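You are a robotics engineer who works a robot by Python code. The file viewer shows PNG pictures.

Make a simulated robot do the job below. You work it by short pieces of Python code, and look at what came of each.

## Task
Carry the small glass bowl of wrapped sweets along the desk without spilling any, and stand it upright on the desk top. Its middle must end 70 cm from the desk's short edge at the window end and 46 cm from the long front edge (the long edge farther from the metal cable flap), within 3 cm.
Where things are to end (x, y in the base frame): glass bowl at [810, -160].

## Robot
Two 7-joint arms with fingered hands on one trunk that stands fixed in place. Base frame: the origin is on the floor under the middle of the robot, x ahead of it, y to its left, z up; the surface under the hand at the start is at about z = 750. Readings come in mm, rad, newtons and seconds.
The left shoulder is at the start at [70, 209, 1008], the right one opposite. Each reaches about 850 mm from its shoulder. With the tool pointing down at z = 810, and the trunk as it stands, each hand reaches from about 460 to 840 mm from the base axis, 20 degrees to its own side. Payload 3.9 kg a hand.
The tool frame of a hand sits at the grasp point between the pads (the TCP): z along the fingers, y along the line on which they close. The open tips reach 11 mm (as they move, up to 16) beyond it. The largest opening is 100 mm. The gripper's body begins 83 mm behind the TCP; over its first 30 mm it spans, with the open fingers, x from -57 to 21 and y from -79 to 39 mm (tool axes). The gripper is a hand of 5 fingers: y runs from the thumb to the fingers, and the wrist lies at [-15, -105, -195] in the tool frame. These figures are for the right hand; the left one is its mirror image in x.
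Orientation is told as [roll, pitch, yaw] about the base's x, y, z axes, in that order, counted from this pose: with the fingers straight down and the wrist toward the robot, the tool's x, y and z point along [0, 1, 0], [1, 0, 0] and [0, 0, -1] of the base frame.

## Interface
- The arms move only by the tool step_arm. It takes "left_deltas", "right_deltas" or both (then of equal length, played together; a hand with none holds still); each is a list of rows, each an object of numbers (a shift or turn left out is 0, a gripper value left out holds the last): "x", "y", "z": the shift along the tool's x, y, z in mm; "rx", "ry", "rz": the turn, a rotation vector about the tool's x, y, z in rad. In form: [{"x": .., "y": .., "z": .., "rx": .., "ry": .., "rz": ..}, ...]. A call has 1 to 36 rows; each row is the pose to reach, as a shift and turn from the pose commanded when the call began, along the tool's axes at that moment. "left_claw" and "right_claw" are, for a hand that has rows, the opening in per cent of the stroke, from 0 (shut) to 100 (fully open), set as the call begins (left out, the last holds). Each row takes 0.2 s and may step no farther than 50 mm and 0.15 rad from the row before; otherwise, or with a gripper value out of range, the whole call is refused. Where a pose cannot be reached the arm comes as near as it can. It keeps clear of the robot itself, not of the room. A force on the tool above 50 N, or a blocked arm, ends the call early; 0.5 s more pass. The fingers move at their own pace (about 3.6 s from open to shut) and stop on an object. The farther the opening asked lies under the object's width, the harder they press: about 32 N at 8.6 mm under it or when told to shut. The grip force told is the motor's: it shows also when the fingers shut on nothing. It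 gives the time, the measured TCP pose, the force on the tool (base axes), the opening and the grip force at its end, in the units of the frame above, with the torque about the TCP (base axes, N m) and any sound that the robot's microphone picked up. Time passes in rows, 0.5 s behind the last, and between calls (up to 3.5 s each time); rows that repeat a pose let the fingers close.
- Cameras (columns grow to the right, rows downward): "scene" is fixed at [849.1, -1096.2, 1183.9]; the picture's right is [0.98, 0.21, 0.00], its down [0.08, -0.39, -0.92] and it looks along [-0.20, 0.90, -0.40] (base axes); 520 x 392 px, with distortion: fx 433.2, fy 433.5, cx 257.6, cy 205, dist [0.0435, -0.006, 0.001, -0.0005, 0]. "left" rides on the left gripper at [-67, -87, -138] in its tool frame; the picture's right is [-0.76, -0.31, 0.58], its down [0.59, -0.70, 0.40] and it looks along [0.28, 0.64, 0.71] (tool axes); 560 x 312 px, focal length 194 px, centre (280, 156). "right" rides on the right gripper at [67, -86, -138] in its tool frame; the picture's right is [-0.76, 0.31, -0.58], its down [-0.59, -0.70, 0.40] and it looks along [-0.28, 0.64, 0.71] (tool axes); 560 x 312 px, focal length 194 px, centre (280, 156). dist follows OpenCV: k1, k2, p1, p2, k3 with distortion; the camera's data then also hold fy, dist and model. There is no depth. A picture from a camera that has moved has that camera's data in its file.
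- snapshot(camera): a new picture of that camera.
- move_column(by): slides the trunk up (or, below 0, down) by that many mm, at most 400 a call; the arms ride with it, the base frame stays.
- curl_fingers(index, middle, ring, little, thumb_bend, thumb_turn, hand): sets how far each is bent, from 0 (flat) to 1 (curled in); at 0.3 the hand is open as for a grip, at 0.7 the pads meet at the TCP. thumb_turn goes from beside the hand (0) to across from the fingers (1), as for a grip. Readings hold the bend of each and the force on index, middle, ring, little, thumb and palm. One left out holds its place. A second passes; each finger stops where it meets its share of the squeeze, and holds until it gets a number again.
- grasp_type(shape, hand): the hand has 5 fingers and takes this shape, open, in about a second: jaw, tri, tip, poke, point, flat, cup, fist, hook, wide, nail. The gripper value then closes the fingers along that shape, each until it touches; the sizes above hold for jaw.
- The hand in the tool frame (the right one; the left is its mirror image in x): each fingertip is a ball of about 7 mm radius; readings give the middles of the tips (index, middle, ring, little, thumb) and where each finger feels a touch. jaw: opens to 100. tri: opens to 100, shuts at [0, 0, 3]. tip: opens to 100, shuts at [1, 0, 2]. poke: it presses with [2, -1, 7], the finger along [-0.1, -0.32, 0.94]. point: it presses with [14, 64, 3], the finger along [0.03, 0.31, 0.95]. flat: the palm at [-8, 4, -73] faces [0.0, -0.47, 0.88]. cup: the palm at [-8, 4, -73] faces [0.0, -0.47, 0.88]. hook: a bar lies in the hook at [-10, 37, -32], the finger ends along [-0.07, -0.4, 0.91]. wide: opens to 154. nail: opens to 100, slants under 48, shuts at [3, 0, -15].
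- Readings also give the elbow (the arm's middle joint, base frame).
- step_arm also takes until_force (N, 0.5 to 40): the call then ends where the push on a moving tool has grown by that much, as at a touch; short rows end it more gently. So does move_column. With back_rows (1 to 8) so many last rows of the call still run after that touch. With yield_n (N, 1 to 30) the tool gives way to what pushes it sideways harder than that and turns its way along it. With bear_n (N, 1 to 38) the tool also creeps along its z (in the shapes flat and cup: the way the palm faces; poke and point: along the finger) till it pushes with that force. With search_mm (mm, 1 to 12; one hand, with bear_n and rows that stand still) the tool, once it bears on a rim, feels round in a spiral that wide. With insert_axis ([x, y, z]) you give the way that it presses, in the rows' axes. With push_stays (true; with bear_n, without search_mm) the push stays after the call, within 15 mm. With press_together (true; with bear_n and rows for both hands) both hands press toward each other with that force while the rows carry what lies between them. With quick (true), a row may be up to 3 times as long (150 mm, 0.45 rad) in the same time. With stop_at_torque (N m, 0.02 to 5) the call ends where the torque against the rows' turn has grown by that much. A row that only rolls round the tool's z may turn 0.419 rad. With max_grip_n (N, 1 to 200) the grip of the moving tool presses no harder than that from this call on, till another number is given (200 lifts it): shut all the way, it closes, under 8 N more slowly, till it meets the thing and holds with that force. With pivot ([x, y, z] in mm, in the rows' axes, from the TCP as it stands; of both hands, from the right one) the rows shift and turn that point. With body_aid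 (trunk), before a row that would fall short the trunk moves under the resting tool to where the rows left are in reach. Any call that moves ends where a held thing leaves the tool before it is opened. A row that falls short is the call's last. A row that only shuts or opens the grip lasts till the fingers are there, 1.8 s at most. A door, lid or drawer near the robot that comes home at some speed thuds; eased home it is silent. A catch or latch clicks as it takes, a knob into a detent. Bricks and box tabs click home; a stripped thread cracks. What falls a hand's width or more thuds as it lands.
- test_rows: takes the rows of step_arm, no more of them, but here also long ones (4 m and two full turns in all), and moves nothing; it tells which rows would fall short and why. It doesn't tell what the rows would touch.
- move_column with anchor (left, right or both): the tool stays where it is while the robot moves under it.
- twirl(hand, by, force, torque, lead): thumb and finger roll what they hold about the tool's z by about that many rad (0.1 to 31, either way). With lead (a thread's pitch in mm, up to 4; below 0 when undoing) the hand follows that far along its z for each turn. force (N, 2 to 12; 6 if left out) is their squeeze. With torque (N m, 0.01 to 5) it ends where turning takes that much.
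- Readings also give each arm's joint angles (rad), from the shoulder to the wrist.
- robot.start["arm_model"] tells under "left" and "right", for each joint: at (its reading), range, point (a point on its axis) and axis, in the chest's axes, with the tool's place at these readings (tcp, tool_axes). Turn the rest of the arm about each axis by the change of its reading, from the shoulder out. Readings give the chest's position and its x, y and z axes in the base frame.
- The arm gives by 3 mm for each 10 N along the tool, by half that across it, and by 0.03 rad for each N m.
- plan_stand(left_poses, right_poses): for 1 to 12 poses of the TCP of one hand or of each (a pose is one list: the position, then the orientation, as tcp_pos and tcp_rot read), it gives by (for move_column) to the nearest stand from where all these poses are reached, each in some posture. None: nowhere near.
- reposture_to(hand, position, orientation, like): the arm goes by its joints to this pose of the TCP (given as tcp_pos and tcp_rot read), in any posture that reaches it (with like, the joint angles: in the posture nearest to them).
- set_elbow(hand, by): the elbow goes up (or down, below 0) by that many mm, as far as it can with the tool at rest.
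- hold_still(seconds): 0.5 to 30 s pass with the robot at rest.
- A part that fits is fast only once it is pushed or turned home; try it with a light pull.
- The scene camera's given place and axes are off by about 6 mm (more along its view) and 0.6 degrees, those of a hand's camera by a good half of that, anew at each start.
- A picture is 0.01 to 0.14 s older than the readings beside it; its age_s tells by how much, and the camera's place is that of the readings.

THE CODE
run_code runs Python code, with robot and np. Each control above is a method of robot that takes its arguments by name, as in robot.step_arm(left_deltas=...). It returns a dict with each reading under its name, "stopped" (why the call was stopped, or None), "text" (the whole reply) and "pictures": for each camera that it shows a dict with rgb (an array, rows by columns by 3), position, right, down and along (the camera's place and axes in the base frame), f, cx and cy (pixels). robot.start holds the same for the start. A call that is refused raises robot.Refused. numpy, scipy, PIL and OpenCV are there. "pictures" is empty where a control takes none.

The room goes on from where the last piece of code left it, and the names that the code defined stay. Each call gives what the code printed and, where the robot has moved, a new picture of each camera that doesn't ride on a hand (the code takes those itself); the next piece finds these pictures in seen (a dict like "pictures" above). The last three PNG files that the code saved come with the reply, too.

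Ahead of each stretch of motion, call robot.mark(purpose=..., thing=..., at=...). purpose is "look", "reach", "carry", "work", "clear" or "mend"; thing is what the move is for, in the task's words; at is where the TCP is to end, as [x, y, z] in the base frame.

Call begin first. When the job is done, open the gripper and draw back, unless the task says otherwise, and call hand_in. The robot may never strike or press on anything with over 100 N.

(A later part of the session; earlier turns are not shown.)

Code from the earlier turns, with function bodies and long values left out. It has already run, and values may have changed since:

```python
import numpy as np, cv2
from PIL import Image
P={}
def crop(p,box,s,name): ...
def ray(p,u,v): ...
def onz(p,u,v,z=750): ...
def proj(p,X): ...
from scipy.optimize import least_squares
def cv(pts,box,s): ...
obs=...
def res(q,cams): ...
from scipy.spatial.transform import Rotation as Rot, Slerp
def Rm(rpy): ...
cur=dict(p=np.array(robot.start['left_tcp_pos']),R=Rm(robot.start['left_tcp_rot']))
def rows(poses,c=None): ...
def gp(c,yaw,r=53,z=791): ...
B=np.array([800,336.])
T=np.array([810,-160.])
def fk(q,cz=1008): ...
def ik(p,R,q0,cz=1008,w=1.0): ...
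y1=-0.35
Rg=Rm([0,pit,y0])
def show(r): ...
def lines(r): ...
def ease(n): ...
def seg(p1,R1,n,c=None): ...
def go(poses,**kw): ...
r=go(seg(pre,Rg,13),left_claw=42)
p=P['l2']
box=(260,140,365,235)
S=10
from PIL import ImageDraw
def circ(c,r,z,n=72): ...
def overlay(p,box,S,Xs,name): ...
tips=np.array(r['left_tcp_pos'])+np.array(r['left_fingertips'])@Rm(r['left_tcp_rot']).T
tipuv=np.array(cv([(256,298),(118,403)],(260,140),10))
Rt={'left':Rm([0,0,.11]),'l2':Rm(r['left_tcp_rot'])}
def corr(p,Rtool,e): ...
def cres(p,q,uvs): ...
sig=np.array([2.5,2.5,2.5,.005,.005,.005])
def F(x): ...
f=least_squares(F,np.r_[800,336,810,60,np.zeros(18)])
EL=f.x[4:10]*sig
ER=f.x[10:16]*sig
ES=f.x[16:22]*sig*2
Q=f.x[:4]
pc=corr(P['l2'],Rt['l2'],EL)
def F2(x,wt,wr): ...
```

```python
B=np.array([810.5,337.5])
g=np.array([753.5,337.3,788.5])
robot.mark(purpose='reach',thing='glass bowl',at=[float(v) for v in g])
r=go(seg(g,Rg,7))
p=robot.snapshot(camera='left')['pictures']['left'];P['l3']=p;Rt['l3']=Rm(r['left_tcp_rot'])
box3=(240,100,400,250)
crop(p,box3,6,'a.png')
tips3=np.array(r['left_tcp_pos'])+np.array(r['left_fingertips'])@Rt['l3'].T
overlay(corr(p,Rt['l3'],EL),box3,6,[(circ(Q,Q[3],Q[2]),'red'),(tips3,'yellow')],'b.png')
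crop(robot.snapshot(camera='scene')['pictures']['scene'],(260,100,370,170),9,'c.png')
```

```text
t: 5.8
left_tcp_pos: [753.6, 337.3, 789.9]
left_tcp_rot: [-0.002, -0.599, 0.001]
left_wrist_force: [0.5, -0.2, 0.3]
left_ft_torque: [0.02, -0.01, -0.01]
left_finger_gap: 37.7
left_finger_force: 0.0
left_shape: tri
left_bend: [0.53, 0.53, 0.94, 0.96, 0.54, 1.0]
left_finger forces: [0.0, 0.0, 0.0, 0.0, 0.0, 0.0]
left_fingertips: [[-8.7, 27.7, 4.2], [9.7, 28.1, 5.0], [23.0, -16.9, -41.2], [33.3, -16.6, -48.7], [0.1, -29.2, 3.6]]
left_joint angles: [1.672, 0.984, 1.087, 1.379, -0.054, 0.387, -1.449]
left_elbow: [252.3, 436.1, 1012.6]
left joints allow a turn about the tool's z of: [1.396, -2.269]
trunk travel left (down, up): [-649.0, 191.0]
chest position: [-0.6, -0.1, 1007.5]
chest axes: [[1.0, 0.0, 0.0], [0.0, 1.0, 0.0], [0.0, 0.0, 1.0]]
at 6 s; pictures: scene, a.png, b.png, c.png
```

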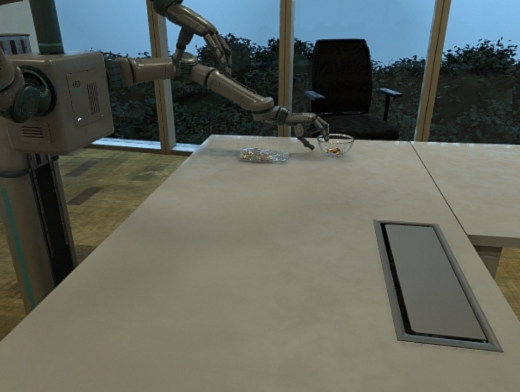

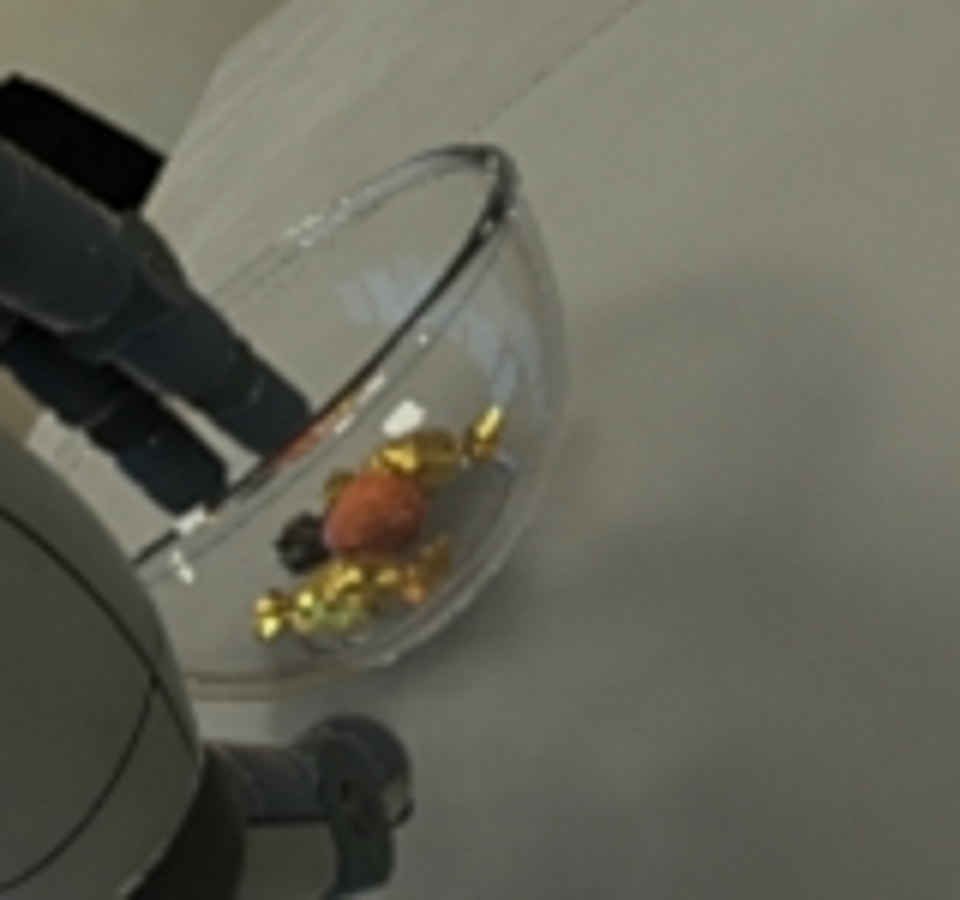

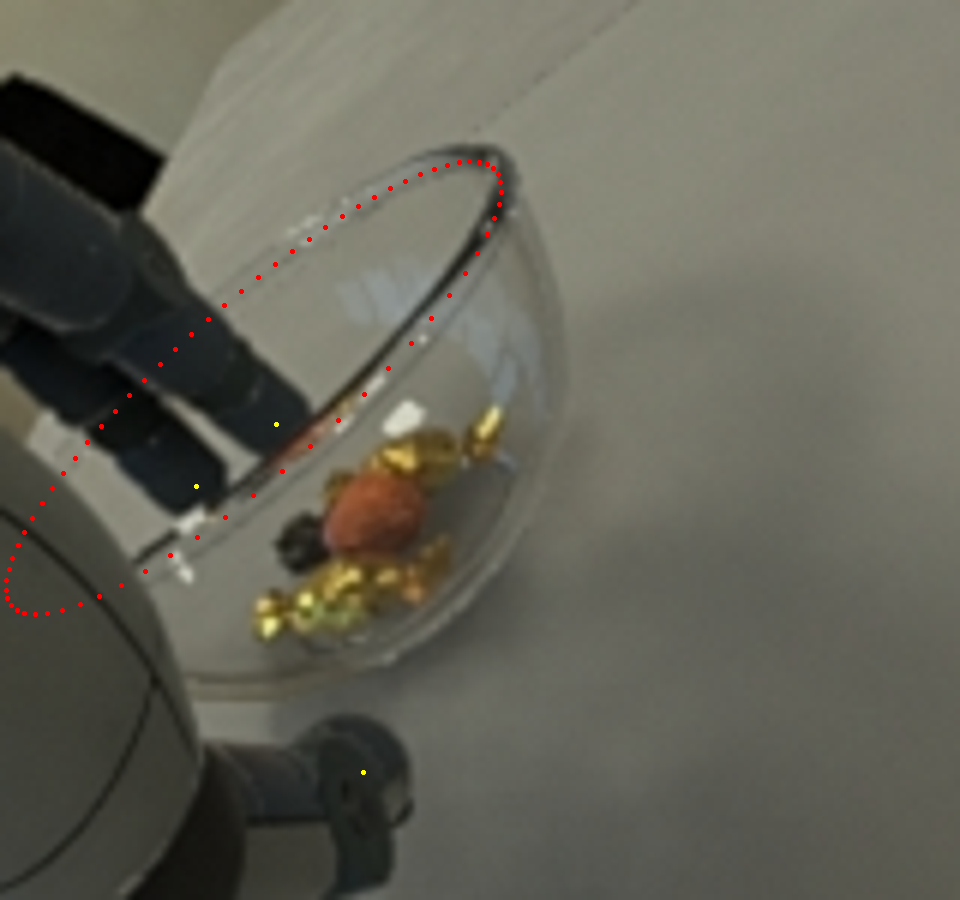

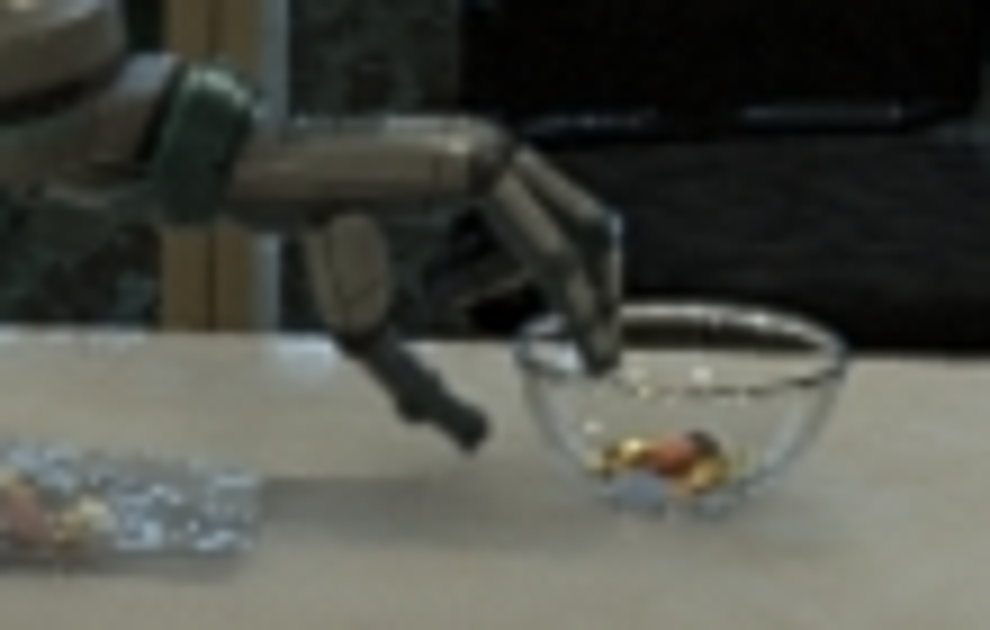

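```python
r=go([(g,Rg)]*3,left_claw=0,max_grip_n=26)
p=robot.snapshot(camera='left')['pictures']['left'];P['l4']=p;Rt['l4']=Rm(r['left_tcp_rot'])
tips3=np.array(r['left_tcp_pos'])+np.array(r['left_fingertips'])@Rt['l4'].T
overlay(corr(p,Rt['l4'],EL),box3,6,[(circ(Q,Q[3],Q[2]),'red'),(tips3,'yellow')],'b.png')
crop(robot.snapshot(camera='scene')['pictures']['scene'],(260,100,370,170),9,'c.png')
```

```text
t: 8.9
left_tcp_pos: [754.3, 338.5, 789.3]
left_tcp_rot: [-0.004, -0.597, 0.003]
left_wrist_force: [0.4, -0.3, -0.3]
left_mean force: [0.14, -0.07, 0.17]
left_ft_torque: [-0.02, 0.1, 0.01]
left_finger_gap: 0.1
left_finger_force: 26.1
left_shape: tri
left_bend: [0.71, 0.71, 1.0, 1.0, 0.68, 1.0]
left_finger forces: [10.8, 11.6, 0.0, 0.1, 23.0, 0.0]
left_fingertips: [[-9.3, 5.8, 2.2], [9.4, 3.4, 2.9], [22.3, -19.4, -55.2], [32.6, -17.3, -63.5], [-0.6, -8.2, 2.1]]
left_touch: [[-10.1, 2.5, 0.1], [9.4, 0.1, 2.6], -, -, [-0.4, -4.2, 2.2]]
left_joint angles: [1.677, 0.981, 1.082, 1.377, -0.045, 0.386, -1.452]
left_elbow: [251.0, 433.8, 1009.8]
left joints allow a turn about the tool's z of: [1.396, -2.269]
trunk travel left (down, up): [-649.0, 191.0]
chest position: [-0.3, 0.0, 1007.5]
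chest axes: [[1.0, 0.0, -0.0003], [0.0, 1.0, -0.0001], [0.0003, 0.0001, 1.0]]
at 9 s; pictures: scene, b.png, c.png
```

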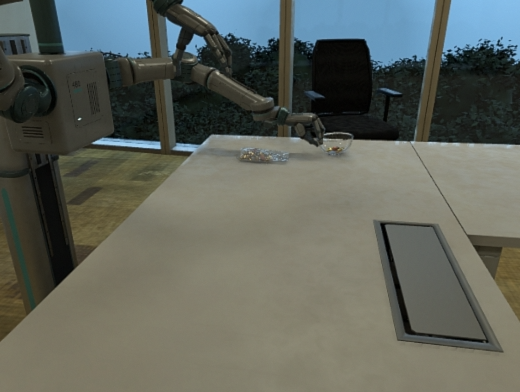

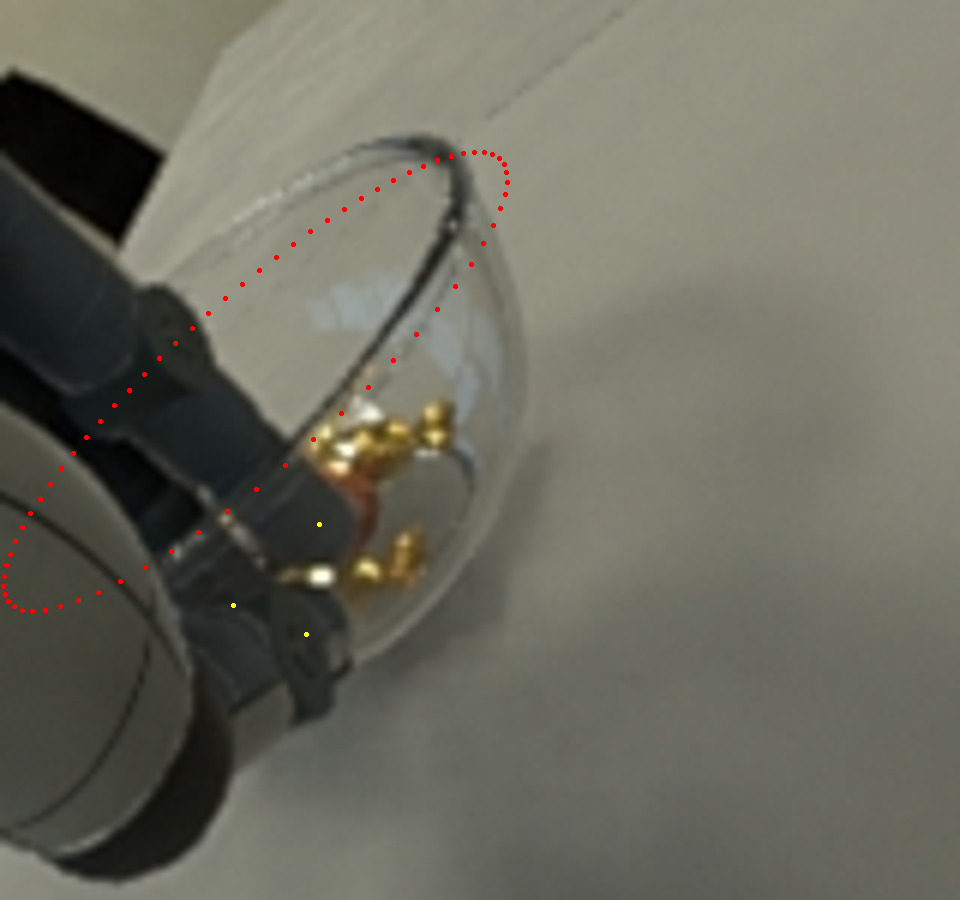

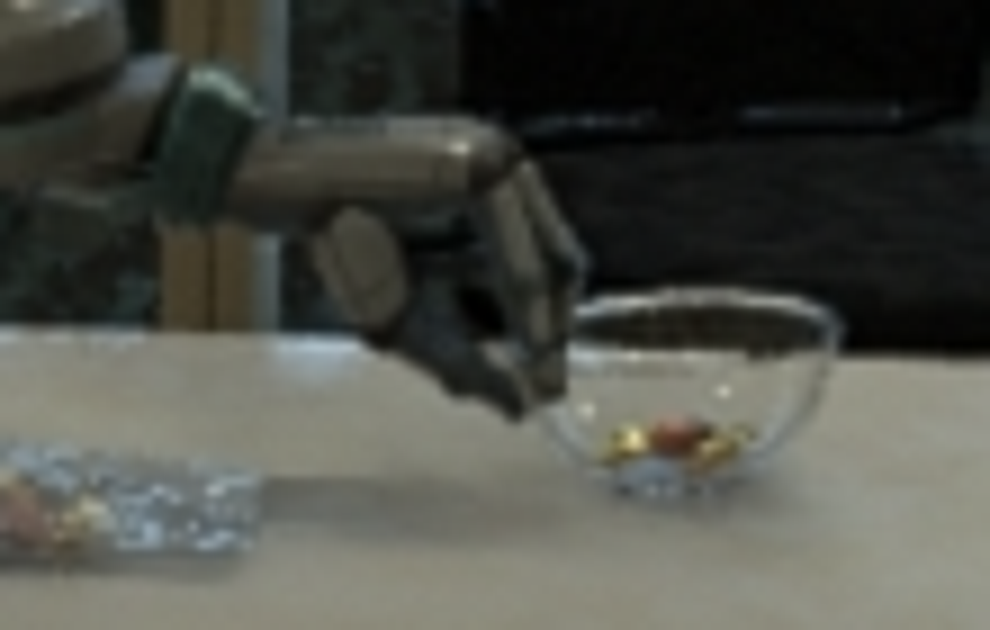

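```python
t=gp(T,y1,r=55,z=789)
robot.mark(purpose='carry',thing='glass bowl',at=[float(v) for v in t])
r=go(seg(g+np.array([0,0,45.]),Rg,6))
p=robot.snapshot(camera='left')['pictures']['left'];P['l5']=p;Rt['l5']=Rm(r['left_tcp_rot']);r5=r
crop(p,box3,6,'b.png')
P['s5']=robot.snapshot(camera='scene')['pictures']['scene']
crop(P['s5'],(300,105,370,165),14,'c.png')
```

```text
t: 10.6
left_tcp_pos: [753.1, 337.8, 834.1]
left_tcp_rot: [-0.002, -0.597, 0.001]
left_wrist_force: [0.1, 0.0, -2.1]
left_ft_torque: [0.0, 0.11, 0.03]
left_finger_gap: 0.1
left_finger_force: 26.0
left_shape: tri
left_bend: [0.71, 0.71, 1.0, 1.0, 0.68, 1.0]
left_finger forces: [10.2, 12.2, 0.0, 0.1, 22.9, 0.1]
left_fingertips: [[-9.3, 5.8, 2.2], [9.4, 3.4, 2.9], [22.3, -19.4, -55.2], [32.6, -17.3, -63.5], [-1.4, -8.2, 0.3]]
left_touch: [[-10.3, 2.2, 1.1], [9.1, -0.3, 3.0], -, -, [-1.2, -2.7, 2.0]]
left_joint angles: [1.838, 0.997, 0.99, 1.428, 0.168, 0.387, -1.614]
left_elbow: [247.2, 437.2, 1037.9]
left joints allow a turn about the tool's z of: [1.396, -2.269]
trunk travel left (down, up): [-649.0, 191.0]
chest position: [0.5, -0.7, 1008.1]
chest axes: [[1.0, 0.0, -0.0003], [0.0, 1.0, -0.0001], [0.0003, 0.0001, 1.0]]
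at 11 s; pictures: scene, b.png, c.png
```

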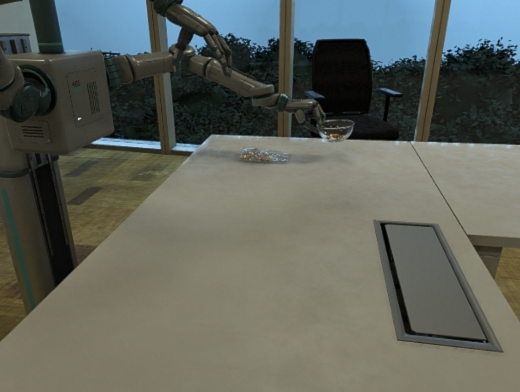

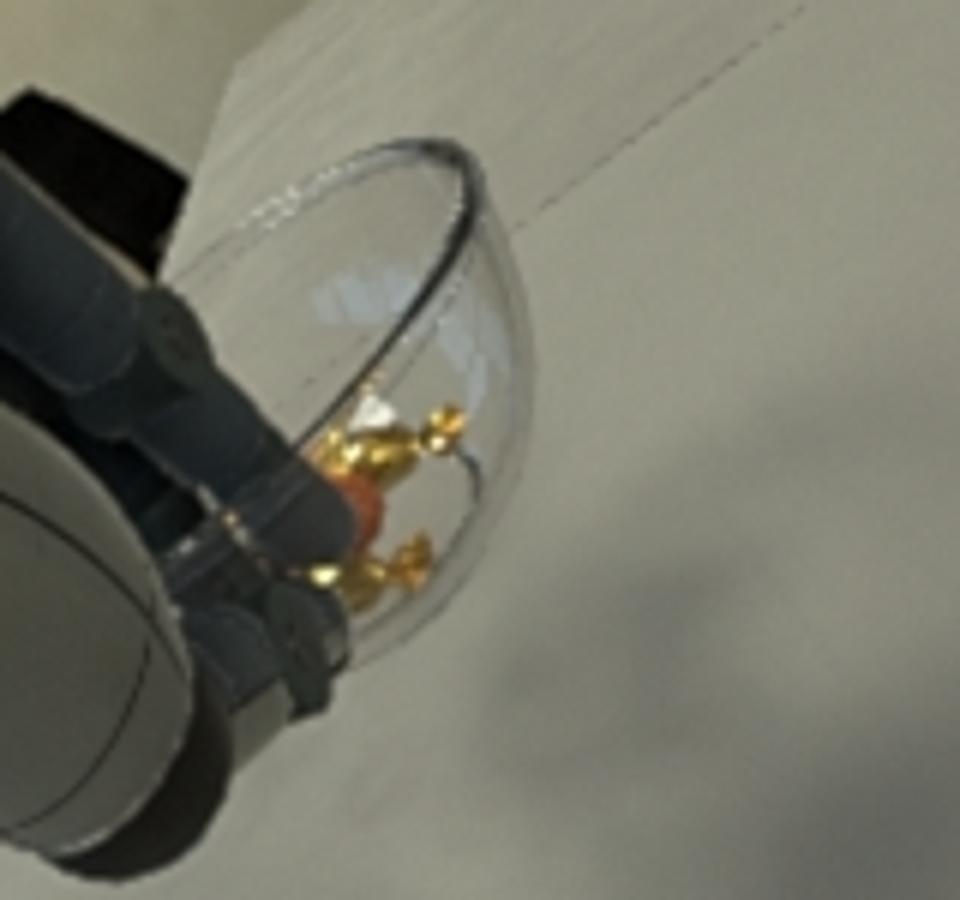

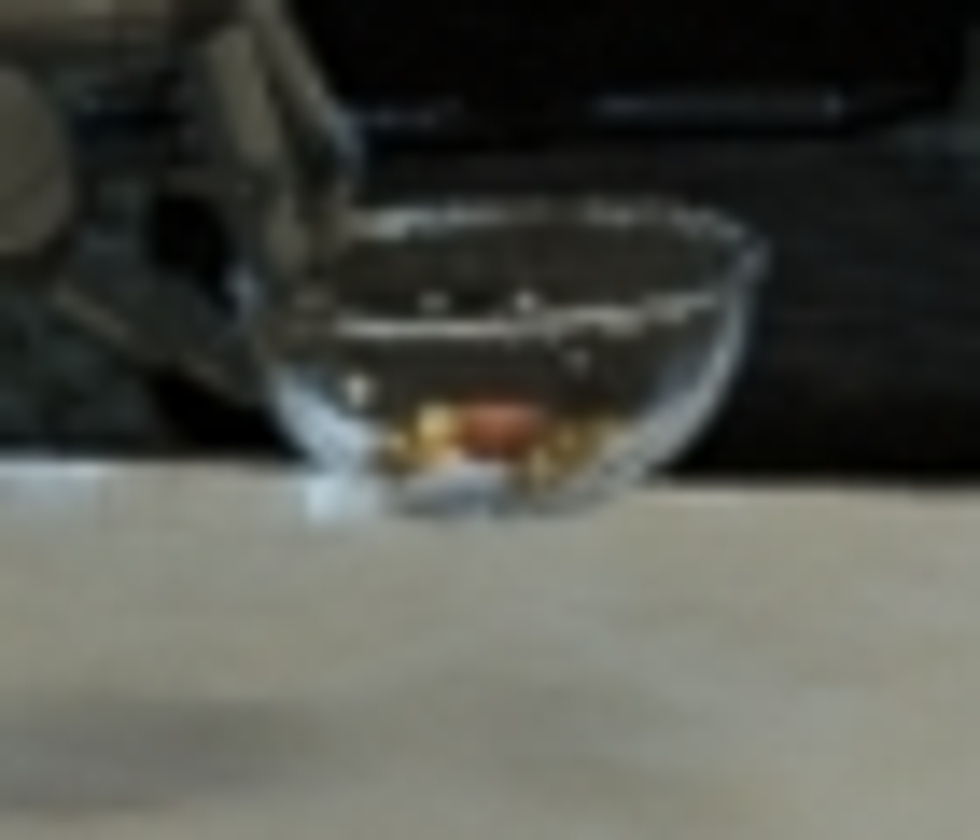

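```python
obs['l5']=cv([(185,272),(270,212),(340,170),(410,146),(450,152),(470,190),(455,245),(420,305),(370,370),(320,425),(230,515),(175,550)],box3,6)
obs['s5']=cv([(385,222),(470,212),(620,210),(700,222),(755,255),(690,305),(580,320),(470,328),(360,327),(243,290)],(300,105),14)
def circ3(x,n=721):
    th=np.linspace(0,2*np.pi,n);return x[:3]+Rot.from_rotvec([x[3],x[4],0]).apply(np.c_[Q[3]*np.cos(th),Q[3]*np.sin(th),0*th])
def cres3(p,x,uvs):
    uv=proj(p,circ3(x));out=[]
    for u in np.array(uvs):
        i=np.argmin(np.linalg.norm(uv[:-1]-u,axis=1));d=uv[i+1]-uv[i];d/=np.linalg.norm(d);w=u-uv[i]
        out.append(d[0]*w[1]-d[1]*w[0])
    return np.array(out)
pl=corr(P['l5'],Rt['l5'],EL);ps=corr(P['s5'],np.eye(3),ES)
f5=least_squares(lambda x:np.r_[cres3(pl,x,obs['l5']),cres3(ps,x,obs['s5'])],[810,338,855,0,-.08],x_scale=[1,1,1,.01,.01])
print(np.round(f5.x,3).tolist(),f5.fun)
# desk edges
pL=corr(P['left'],Rt['left'],EL)
sh=np.array([onz(pL,*uv,748) for uv in [(252,123),(299,305)]]+[onz(ps,*uv,748) for uv in [(211,134.5),(410,141)]])
fr=np.array([onz(ps,*uv,748) for uv in [(211,134.5),(0,342)]])
print(sh,fr)
def dist(a,b,p):
    d=(b-a)[:2];d=d/np.linalg.norm(d);w=p-a[:2];return abs(d[0]*w[1]-d[1]*w[0])
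print(dist(sh[0],sh[1],T),dist(sh[2],sh[3],T),dist(fr[0],fr[1],T))
```

```text
[811.275, 342.408, 854.282, 0.003, -0.088] [ 0.8  0.   0.1 -0.  -0.4  0.2  0.2 -0.1 -0.4 -0.5  0.4 -0.5 -0.4 -0.5
 -0.6 -0.8 -1.1  0.6  0.4  0.5  0.8  0.9]
[[1079.7  552.4  748. ]
 [ 437.1  528.9  748. ]
 [ 326.2  503.1  748. ]
 [1080.7  568.8  748. ]] [[ 326.2  503.1  748. ]
 [ 388.3 -685.2  748. ]]
702.0973647754435 702.5858815933975 448.5303980678102
at 11 s; pictures: none, as the robot has not moved
```

```python
off=Rt['l5'].T@(f5.x[:3]-np.array(r5['left_tcp_pos']))
Rp=Rm([0,-0.518,-0.35])
t=np.array([810,-160,805.])-Rp@off
print(t)
n=20
poses=seg(np.r_[t[:2],cur['p'][2]],Rp,n)
z0=cur['p'][2];z1=t[2]+12
for i,(pp,_) in enumerate(poses):
    s_=np.clip((i+1-12)/(n-12),0,1);pp[2]=z0+(z1-z0)*(3*s_**2-2*s_**3)
tx=robot.test_rows(left_deltas=rows(poses+[(t-np.array([0,0,8.]),Rp)]))['text'];print(tx)
if tx.startswith('every row'):
    robot.mark(purpose='carry',thing='glass bowl',at=[float(v) for v in t])
    r=go(poses);r6=r
    p=robot.snapshot(camera='left')['pictures']['left'];P['l6']=p;Rt['l6']=Rm(r['left_tcp_rot'])
    crop(p,box3,6,'b.png')
    P['s6']=robot.snapshot(camera='scene')['pictures']['scene']
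    crop(P['s6'],(280,165,380,245),10,'c.png')
```

```text
[ 752.5 -143.9  789.5]
every row is in reach
left fingertips at the last pose, as now bent (base frame): [[755.0, -154.0, 784.0], [760.0, -137.0, 782.0], [719.0, -107.0, 821.0], [720.0, -98.0, 829.0], [746.0, -143.0, 778.0]]
t: 15.0
left_tcp_pos: [752.1, -143.5, 803.1]
left_tcp_rot: [0.0, -0.519, -0.35]
left_wrist_force: [-0.3, -0.9, -2.3]
left_ft_torque: [0.06, 0.07, 0.02]
left_finger_gap: 0.1
left_finger_force: 26.3
left_shape: tri
left_bend: [0.71, 0.71, 1.0, 1.0, 0.68, 1.0]
left_finger forces: [10.2, 12.8, 0.0, 0.0, 23.0, 0.0]
left_fingertips: [[-9.3, 5.8, 2.2], [9.4, 3.4, 2.9], [22.3, -19.4, -55.2], [32.6, -17.3, -63.5], [0.1, -8.0, 0.7]]
left_touch: [[-10.5, 2.0, 0.5], [8.7, -0.1, 1.5], -, -, [-0.3, -3.2, 2.2]]
left_joint angles: [1.665, -0.056, 1.068, 0.922, 0.487, 0.585, -1.759]
left_elbow: [353.8, 168.0, 1020.8]
left joints allow a turn about the tool's z of: [0.349, -0.698]
trunk travel left (down, up): [-649.0, 191.0]
chest position: [0.6, -0.8, 1008.1]
chest axes: [[1.0, 0.0, -0.0003], [0.0, 1.0, 0.0001], [0.0003, -0.0001, 1.0]]
at 15 s; pictures: scene, b.png, c.png
```

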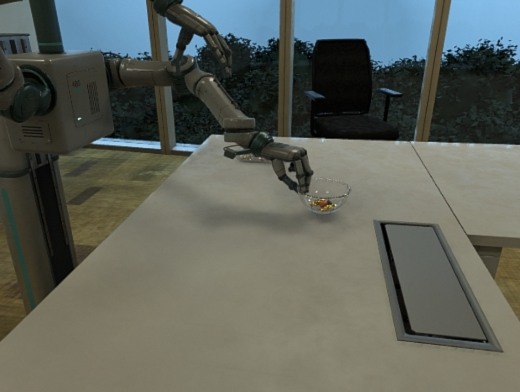

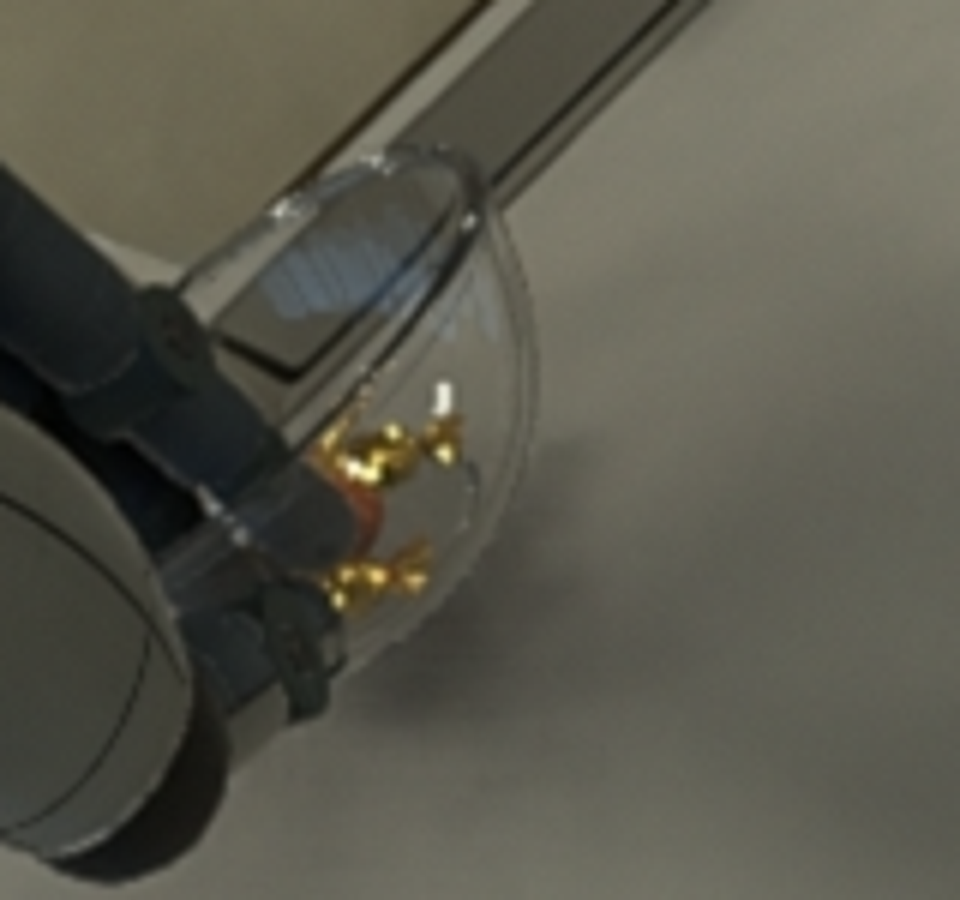

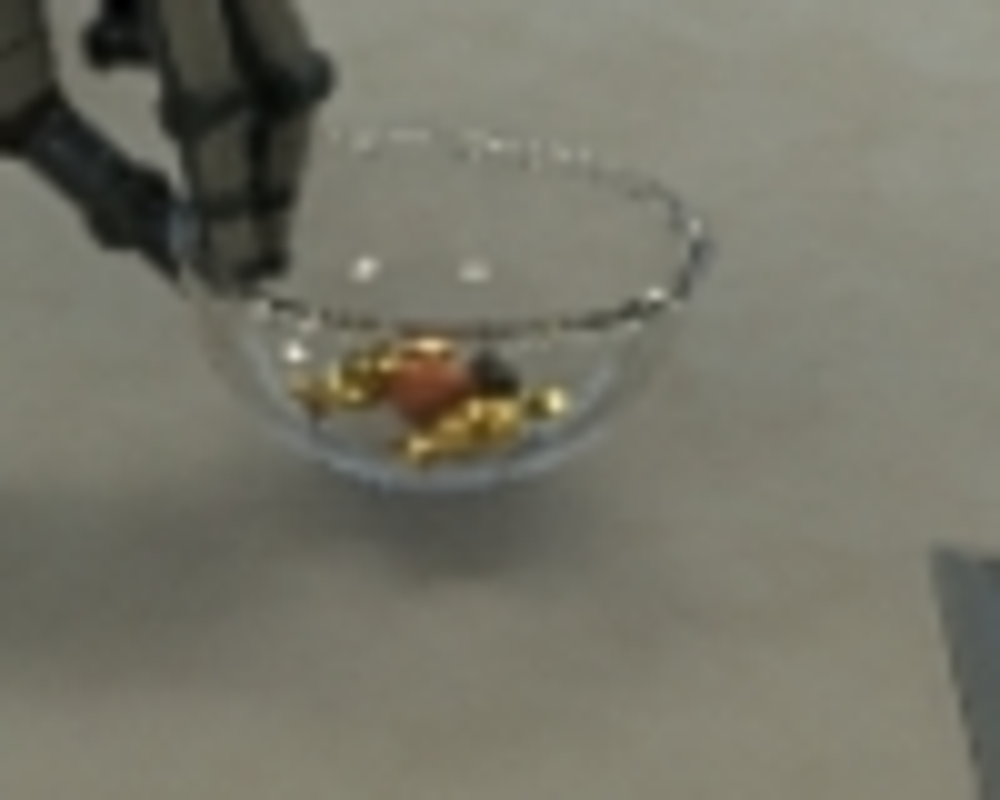

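```python
robot.mark(purpose='carry',thing='glass bowl',at=[float(v) for v in t])
p0=cur['p'].copy()
r=go([(p0-np.array([0,0,d]),Rp) for d in [3,6,8,10,11.5,13,14.5,16,17.5,19,20.5]],until_force=2.0)
p=robot.snapshot(camera='left')['pictures']['left']
crop(p,box3,6,'b.png')
crop(robot.snapshot(camera='scene')['pictures']['scene'],(280,165,380,245),10,'c.png')
```

```text
t: 17.4
left_tcp_pos: [751.5, -144.7, 790.0]
left_tcp_rot: [0.002, -0.521, -0.351]
left_wrist_force: [-0.3, 0.0, -0.3]
left_ft_torque: [0.04, 0.06, -0.05]
left_finger_gap: 0.1
left_finger_force: 26.2
left_shape: tri
left_bend: [0.71, 0.71, 1.0, 1.0, 0.68, 1.0]
left_finger forces: [9.9, 12.7, 0.0, 0.1, 21.9, 0.0]
left_fingertips: [[-7.5, 5.3, 2.0], [9.4, 3.4, 2.9], [22.3, -19.4, -55.2], [32.6, -17.3, -63.5], [0.1, -8.0, 0.7]]
left_touch: [[-10.1, 2.2, 1.2], [8.0, -0.5, 2.8], -, -, [0.4, -2.7, 1.9]]
left_joint angles: [1.635, -0.065, 1.061, 0.906, 0.44, 0.578, -1.717]
left_elbow: [354.5, 162.3, 1015.2]
left joints allow a turn about the tool's z of: [0.873, -0.698]
trunk travel left (down, up): [-650.0, 190.0]
chest position: [0.3, -0.7, 1008.1]
chest axes: [[1.0, 0.0, 0.0], [0.0, 1.0, 0.0], [0.0, 0.0, 1.0]]
stopped in row 9 (left hand): the force on the tool changed by as much as was asked; the commanded pose now lies on the row's line, as far along as the tool got
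at 17 s; pictures: scene, b.png, c.png
```

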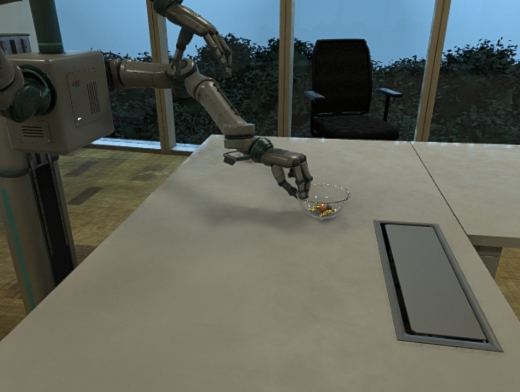

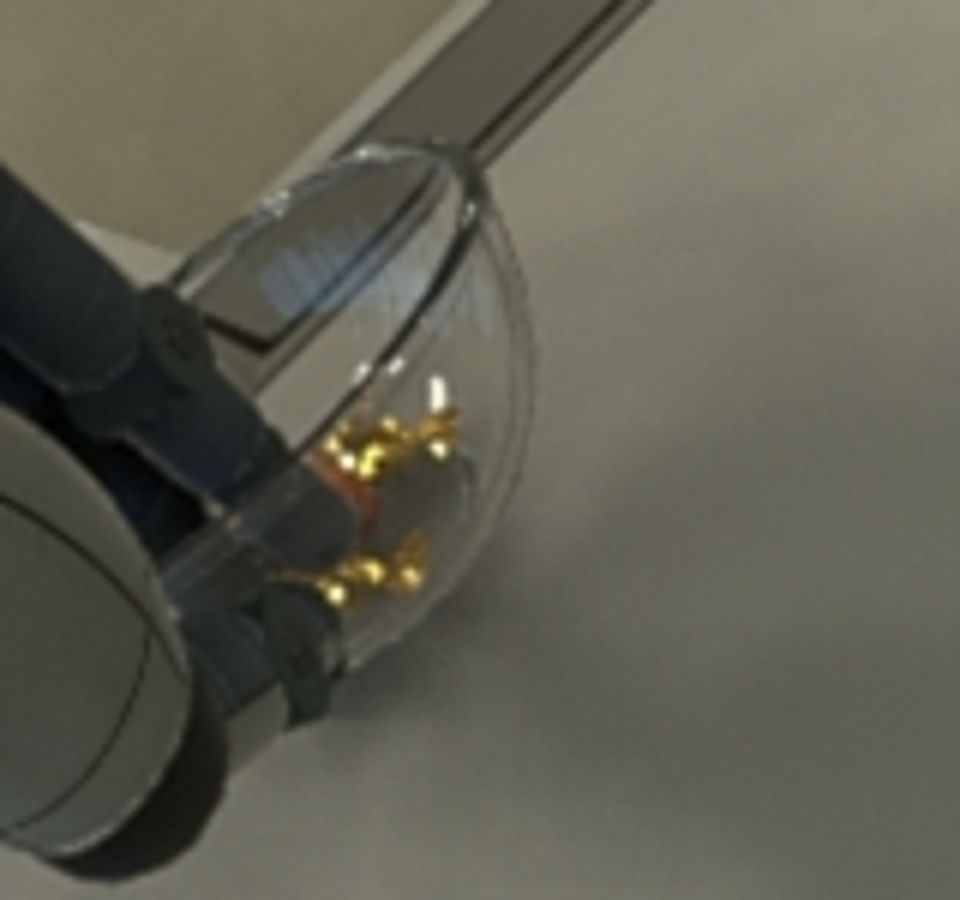

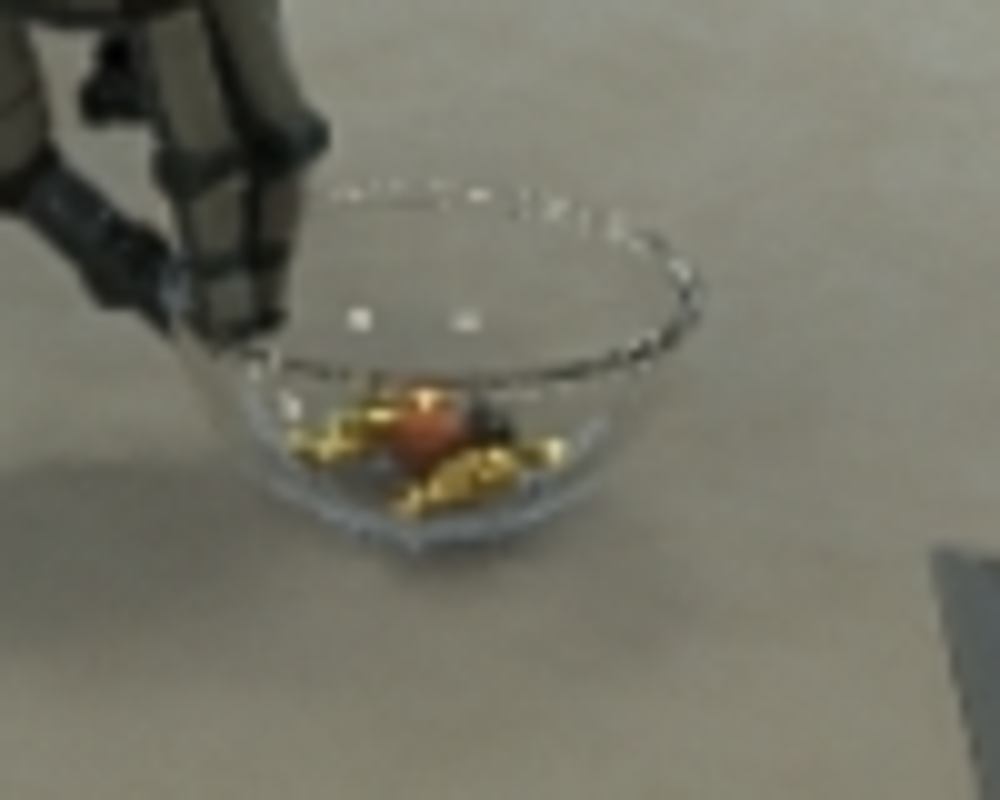

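```python
end=cur['p']-150*cur['R'][:,2]
robot.mark(purpose='clear',thing='glass bowl',at=[float(v) for v in end])
r=go([(cur['p'].copy(),cur['R'])],left_claw=42)
if r['left_finger_gap']>25 and max(r['left_finger forces'])<1:
    r=go(seg(end,cur['R'],9),left_claw=100)
p=robot.snapshot(camera='left')['pictures']['left'];P['l7']=p;Rt['l7']=Rm(r['left_tcp_rot'])
overlay(corr(p,Rt['l7'],EL),(270,150,390,260),8,[(circ(T,Q[3],805),'red')],'b.png')
P['s7']=robot.snapshot(camera='scene')['pictures']['scene']
overlay(corr(P['s7'],np.eye(3),ES),(280,165,380,245),10,[(circ(T,Q[3],805),'red')],'c.png')
P['r7']=robot.snapshot(camera='right')['pictures']['right']
overlay(corr(P['r7'],np.eye(3),ER),(180,90,320,210),7,[(circ(T,Q[3],805),'red')],'a.png')
```

```text
t: 19.6
left_tcp_pos: [751.9, -145.3, 788.1]
left_tcp_rot: [0.002, -0.523, -0.351]
left_wrist_force: [-0.1, -0.2, 0.4]
left_mean force: [0.04, 0.06, 0.05]
left_ft_torque: [0.02, 0.0, 0.03]
left_finger_gap: 42.9
left_finger_force: 0.0
left_shape: tri
left_bend: [0.53, 0.53, 0.94, 0.96, 0.53, 1.0]
left_finger forces: [0.0, 0.1, 0.0, 0.0, 0.0, 0.0]
left_fingertips: [[-7.9, 28.0, 3.4], [9.4, 28.3, 3.2], [23.6, -15.5, -41.4], [32.5, -14.7, -48.9], [-0.4, -29.2, 3.8]]
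left_joint angles: [1.632, -0.065, 1.061, 0.906, 0.431, 0.576, -1.712]
left_elbow: [355.3, 165.3, 1010.6]
left joints allow a turn about the tool's z of: [0.873, -0.698]
trunk travel left (down, up): [-650.0, 190.0]
chest position: [0.3, -0.7, 1008.1]
chest axes: [[1.0, 0.0, 0.0], [0.0, 1.0, 0.0], [0.0, 0.0, 1.0]]
t: 21.7
left_tcp_pos: [682.3, -117.9, 918.9]
left_tcp_rot: [-0.004, -0.52, -0.349]
left_wrist_force: [0.3, 0.1, -0.4]
left_ft_torque: [0.03, 0.0, 0.01]
left_finger_gap: 100.2
left_finger_force: 0.1
left_shape: tri
left_bend: [0.3, 0.3, 0.94, 0.96, 0.28, 0.98]
left_finger forces: [0.0, 0.0, 0.1, 0.0, 0.0, 0.0]
left_fingertips: [[-7.6, 56.1, -0.5], [8.4, 56.7, 4.7], [23.6, -15.5, -41.4], [32.5, -14.7, -48.9], [-0.6, -57.3, 3.2]]
left_joint angles: [2.021, 0.188, 1.087, 1.459, 0.571, 0.805, -1.787]
left_elbow: [334.3, 238.5, 1121.5]
left joints allow a turn about the tool's z of: [0.524, -0.698]
trunk travel left (down, up): [-650.0, 190.0]
chest position: [0.2, -0.3, 1009.8]
chest axes: [[1.0, 0.0, 0.0001], [0.0, 1.0, -0.0001], [-0.0001, 0.0001, 1.0]]
at 22 s; pictures: scene, b.png, c.png, a.png
```

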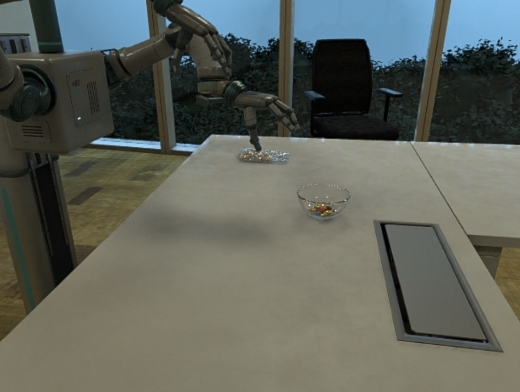

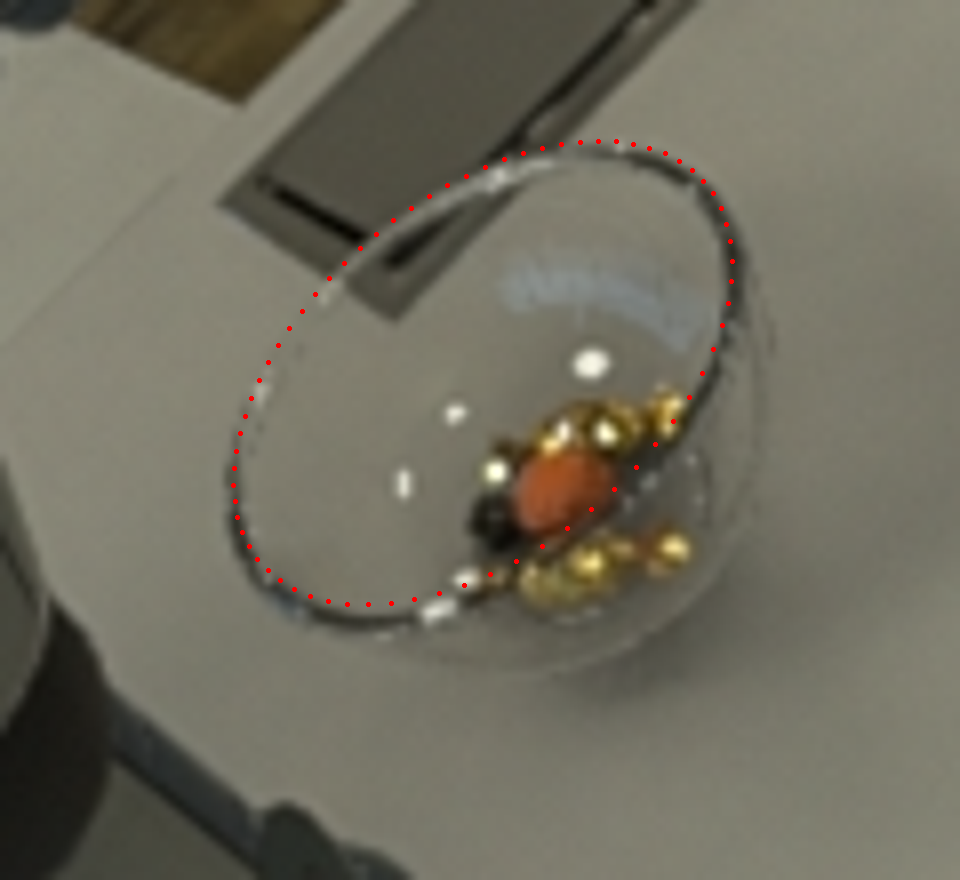

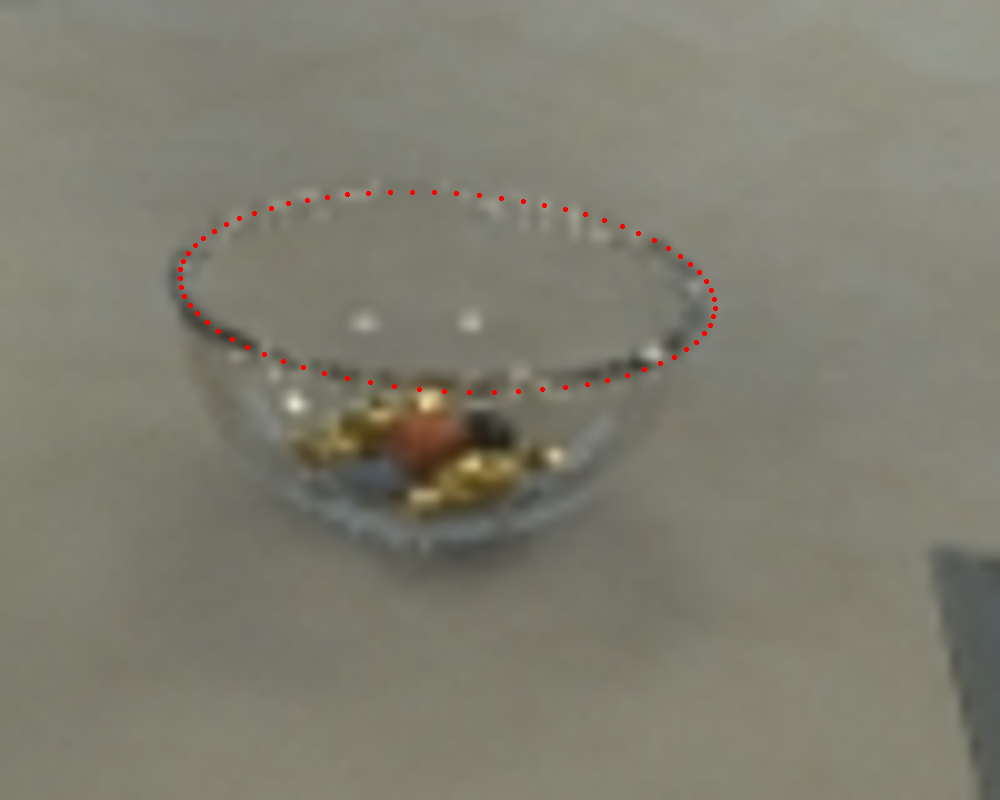

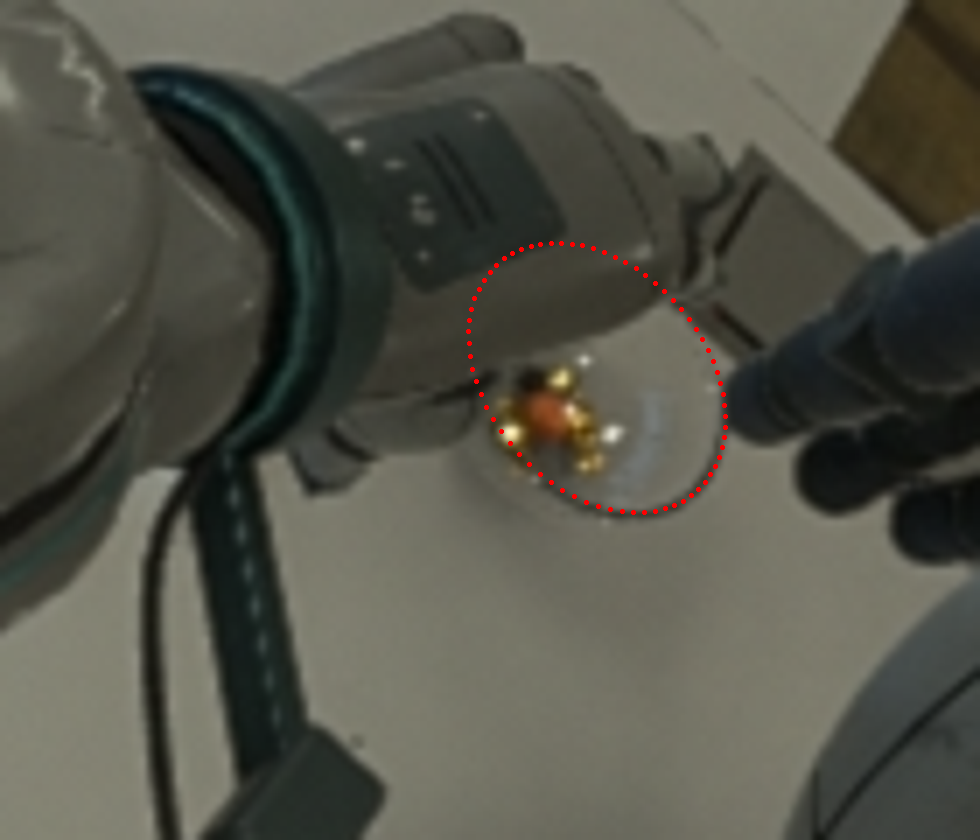

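Request:
hand_in()

```text
Handed in.
```

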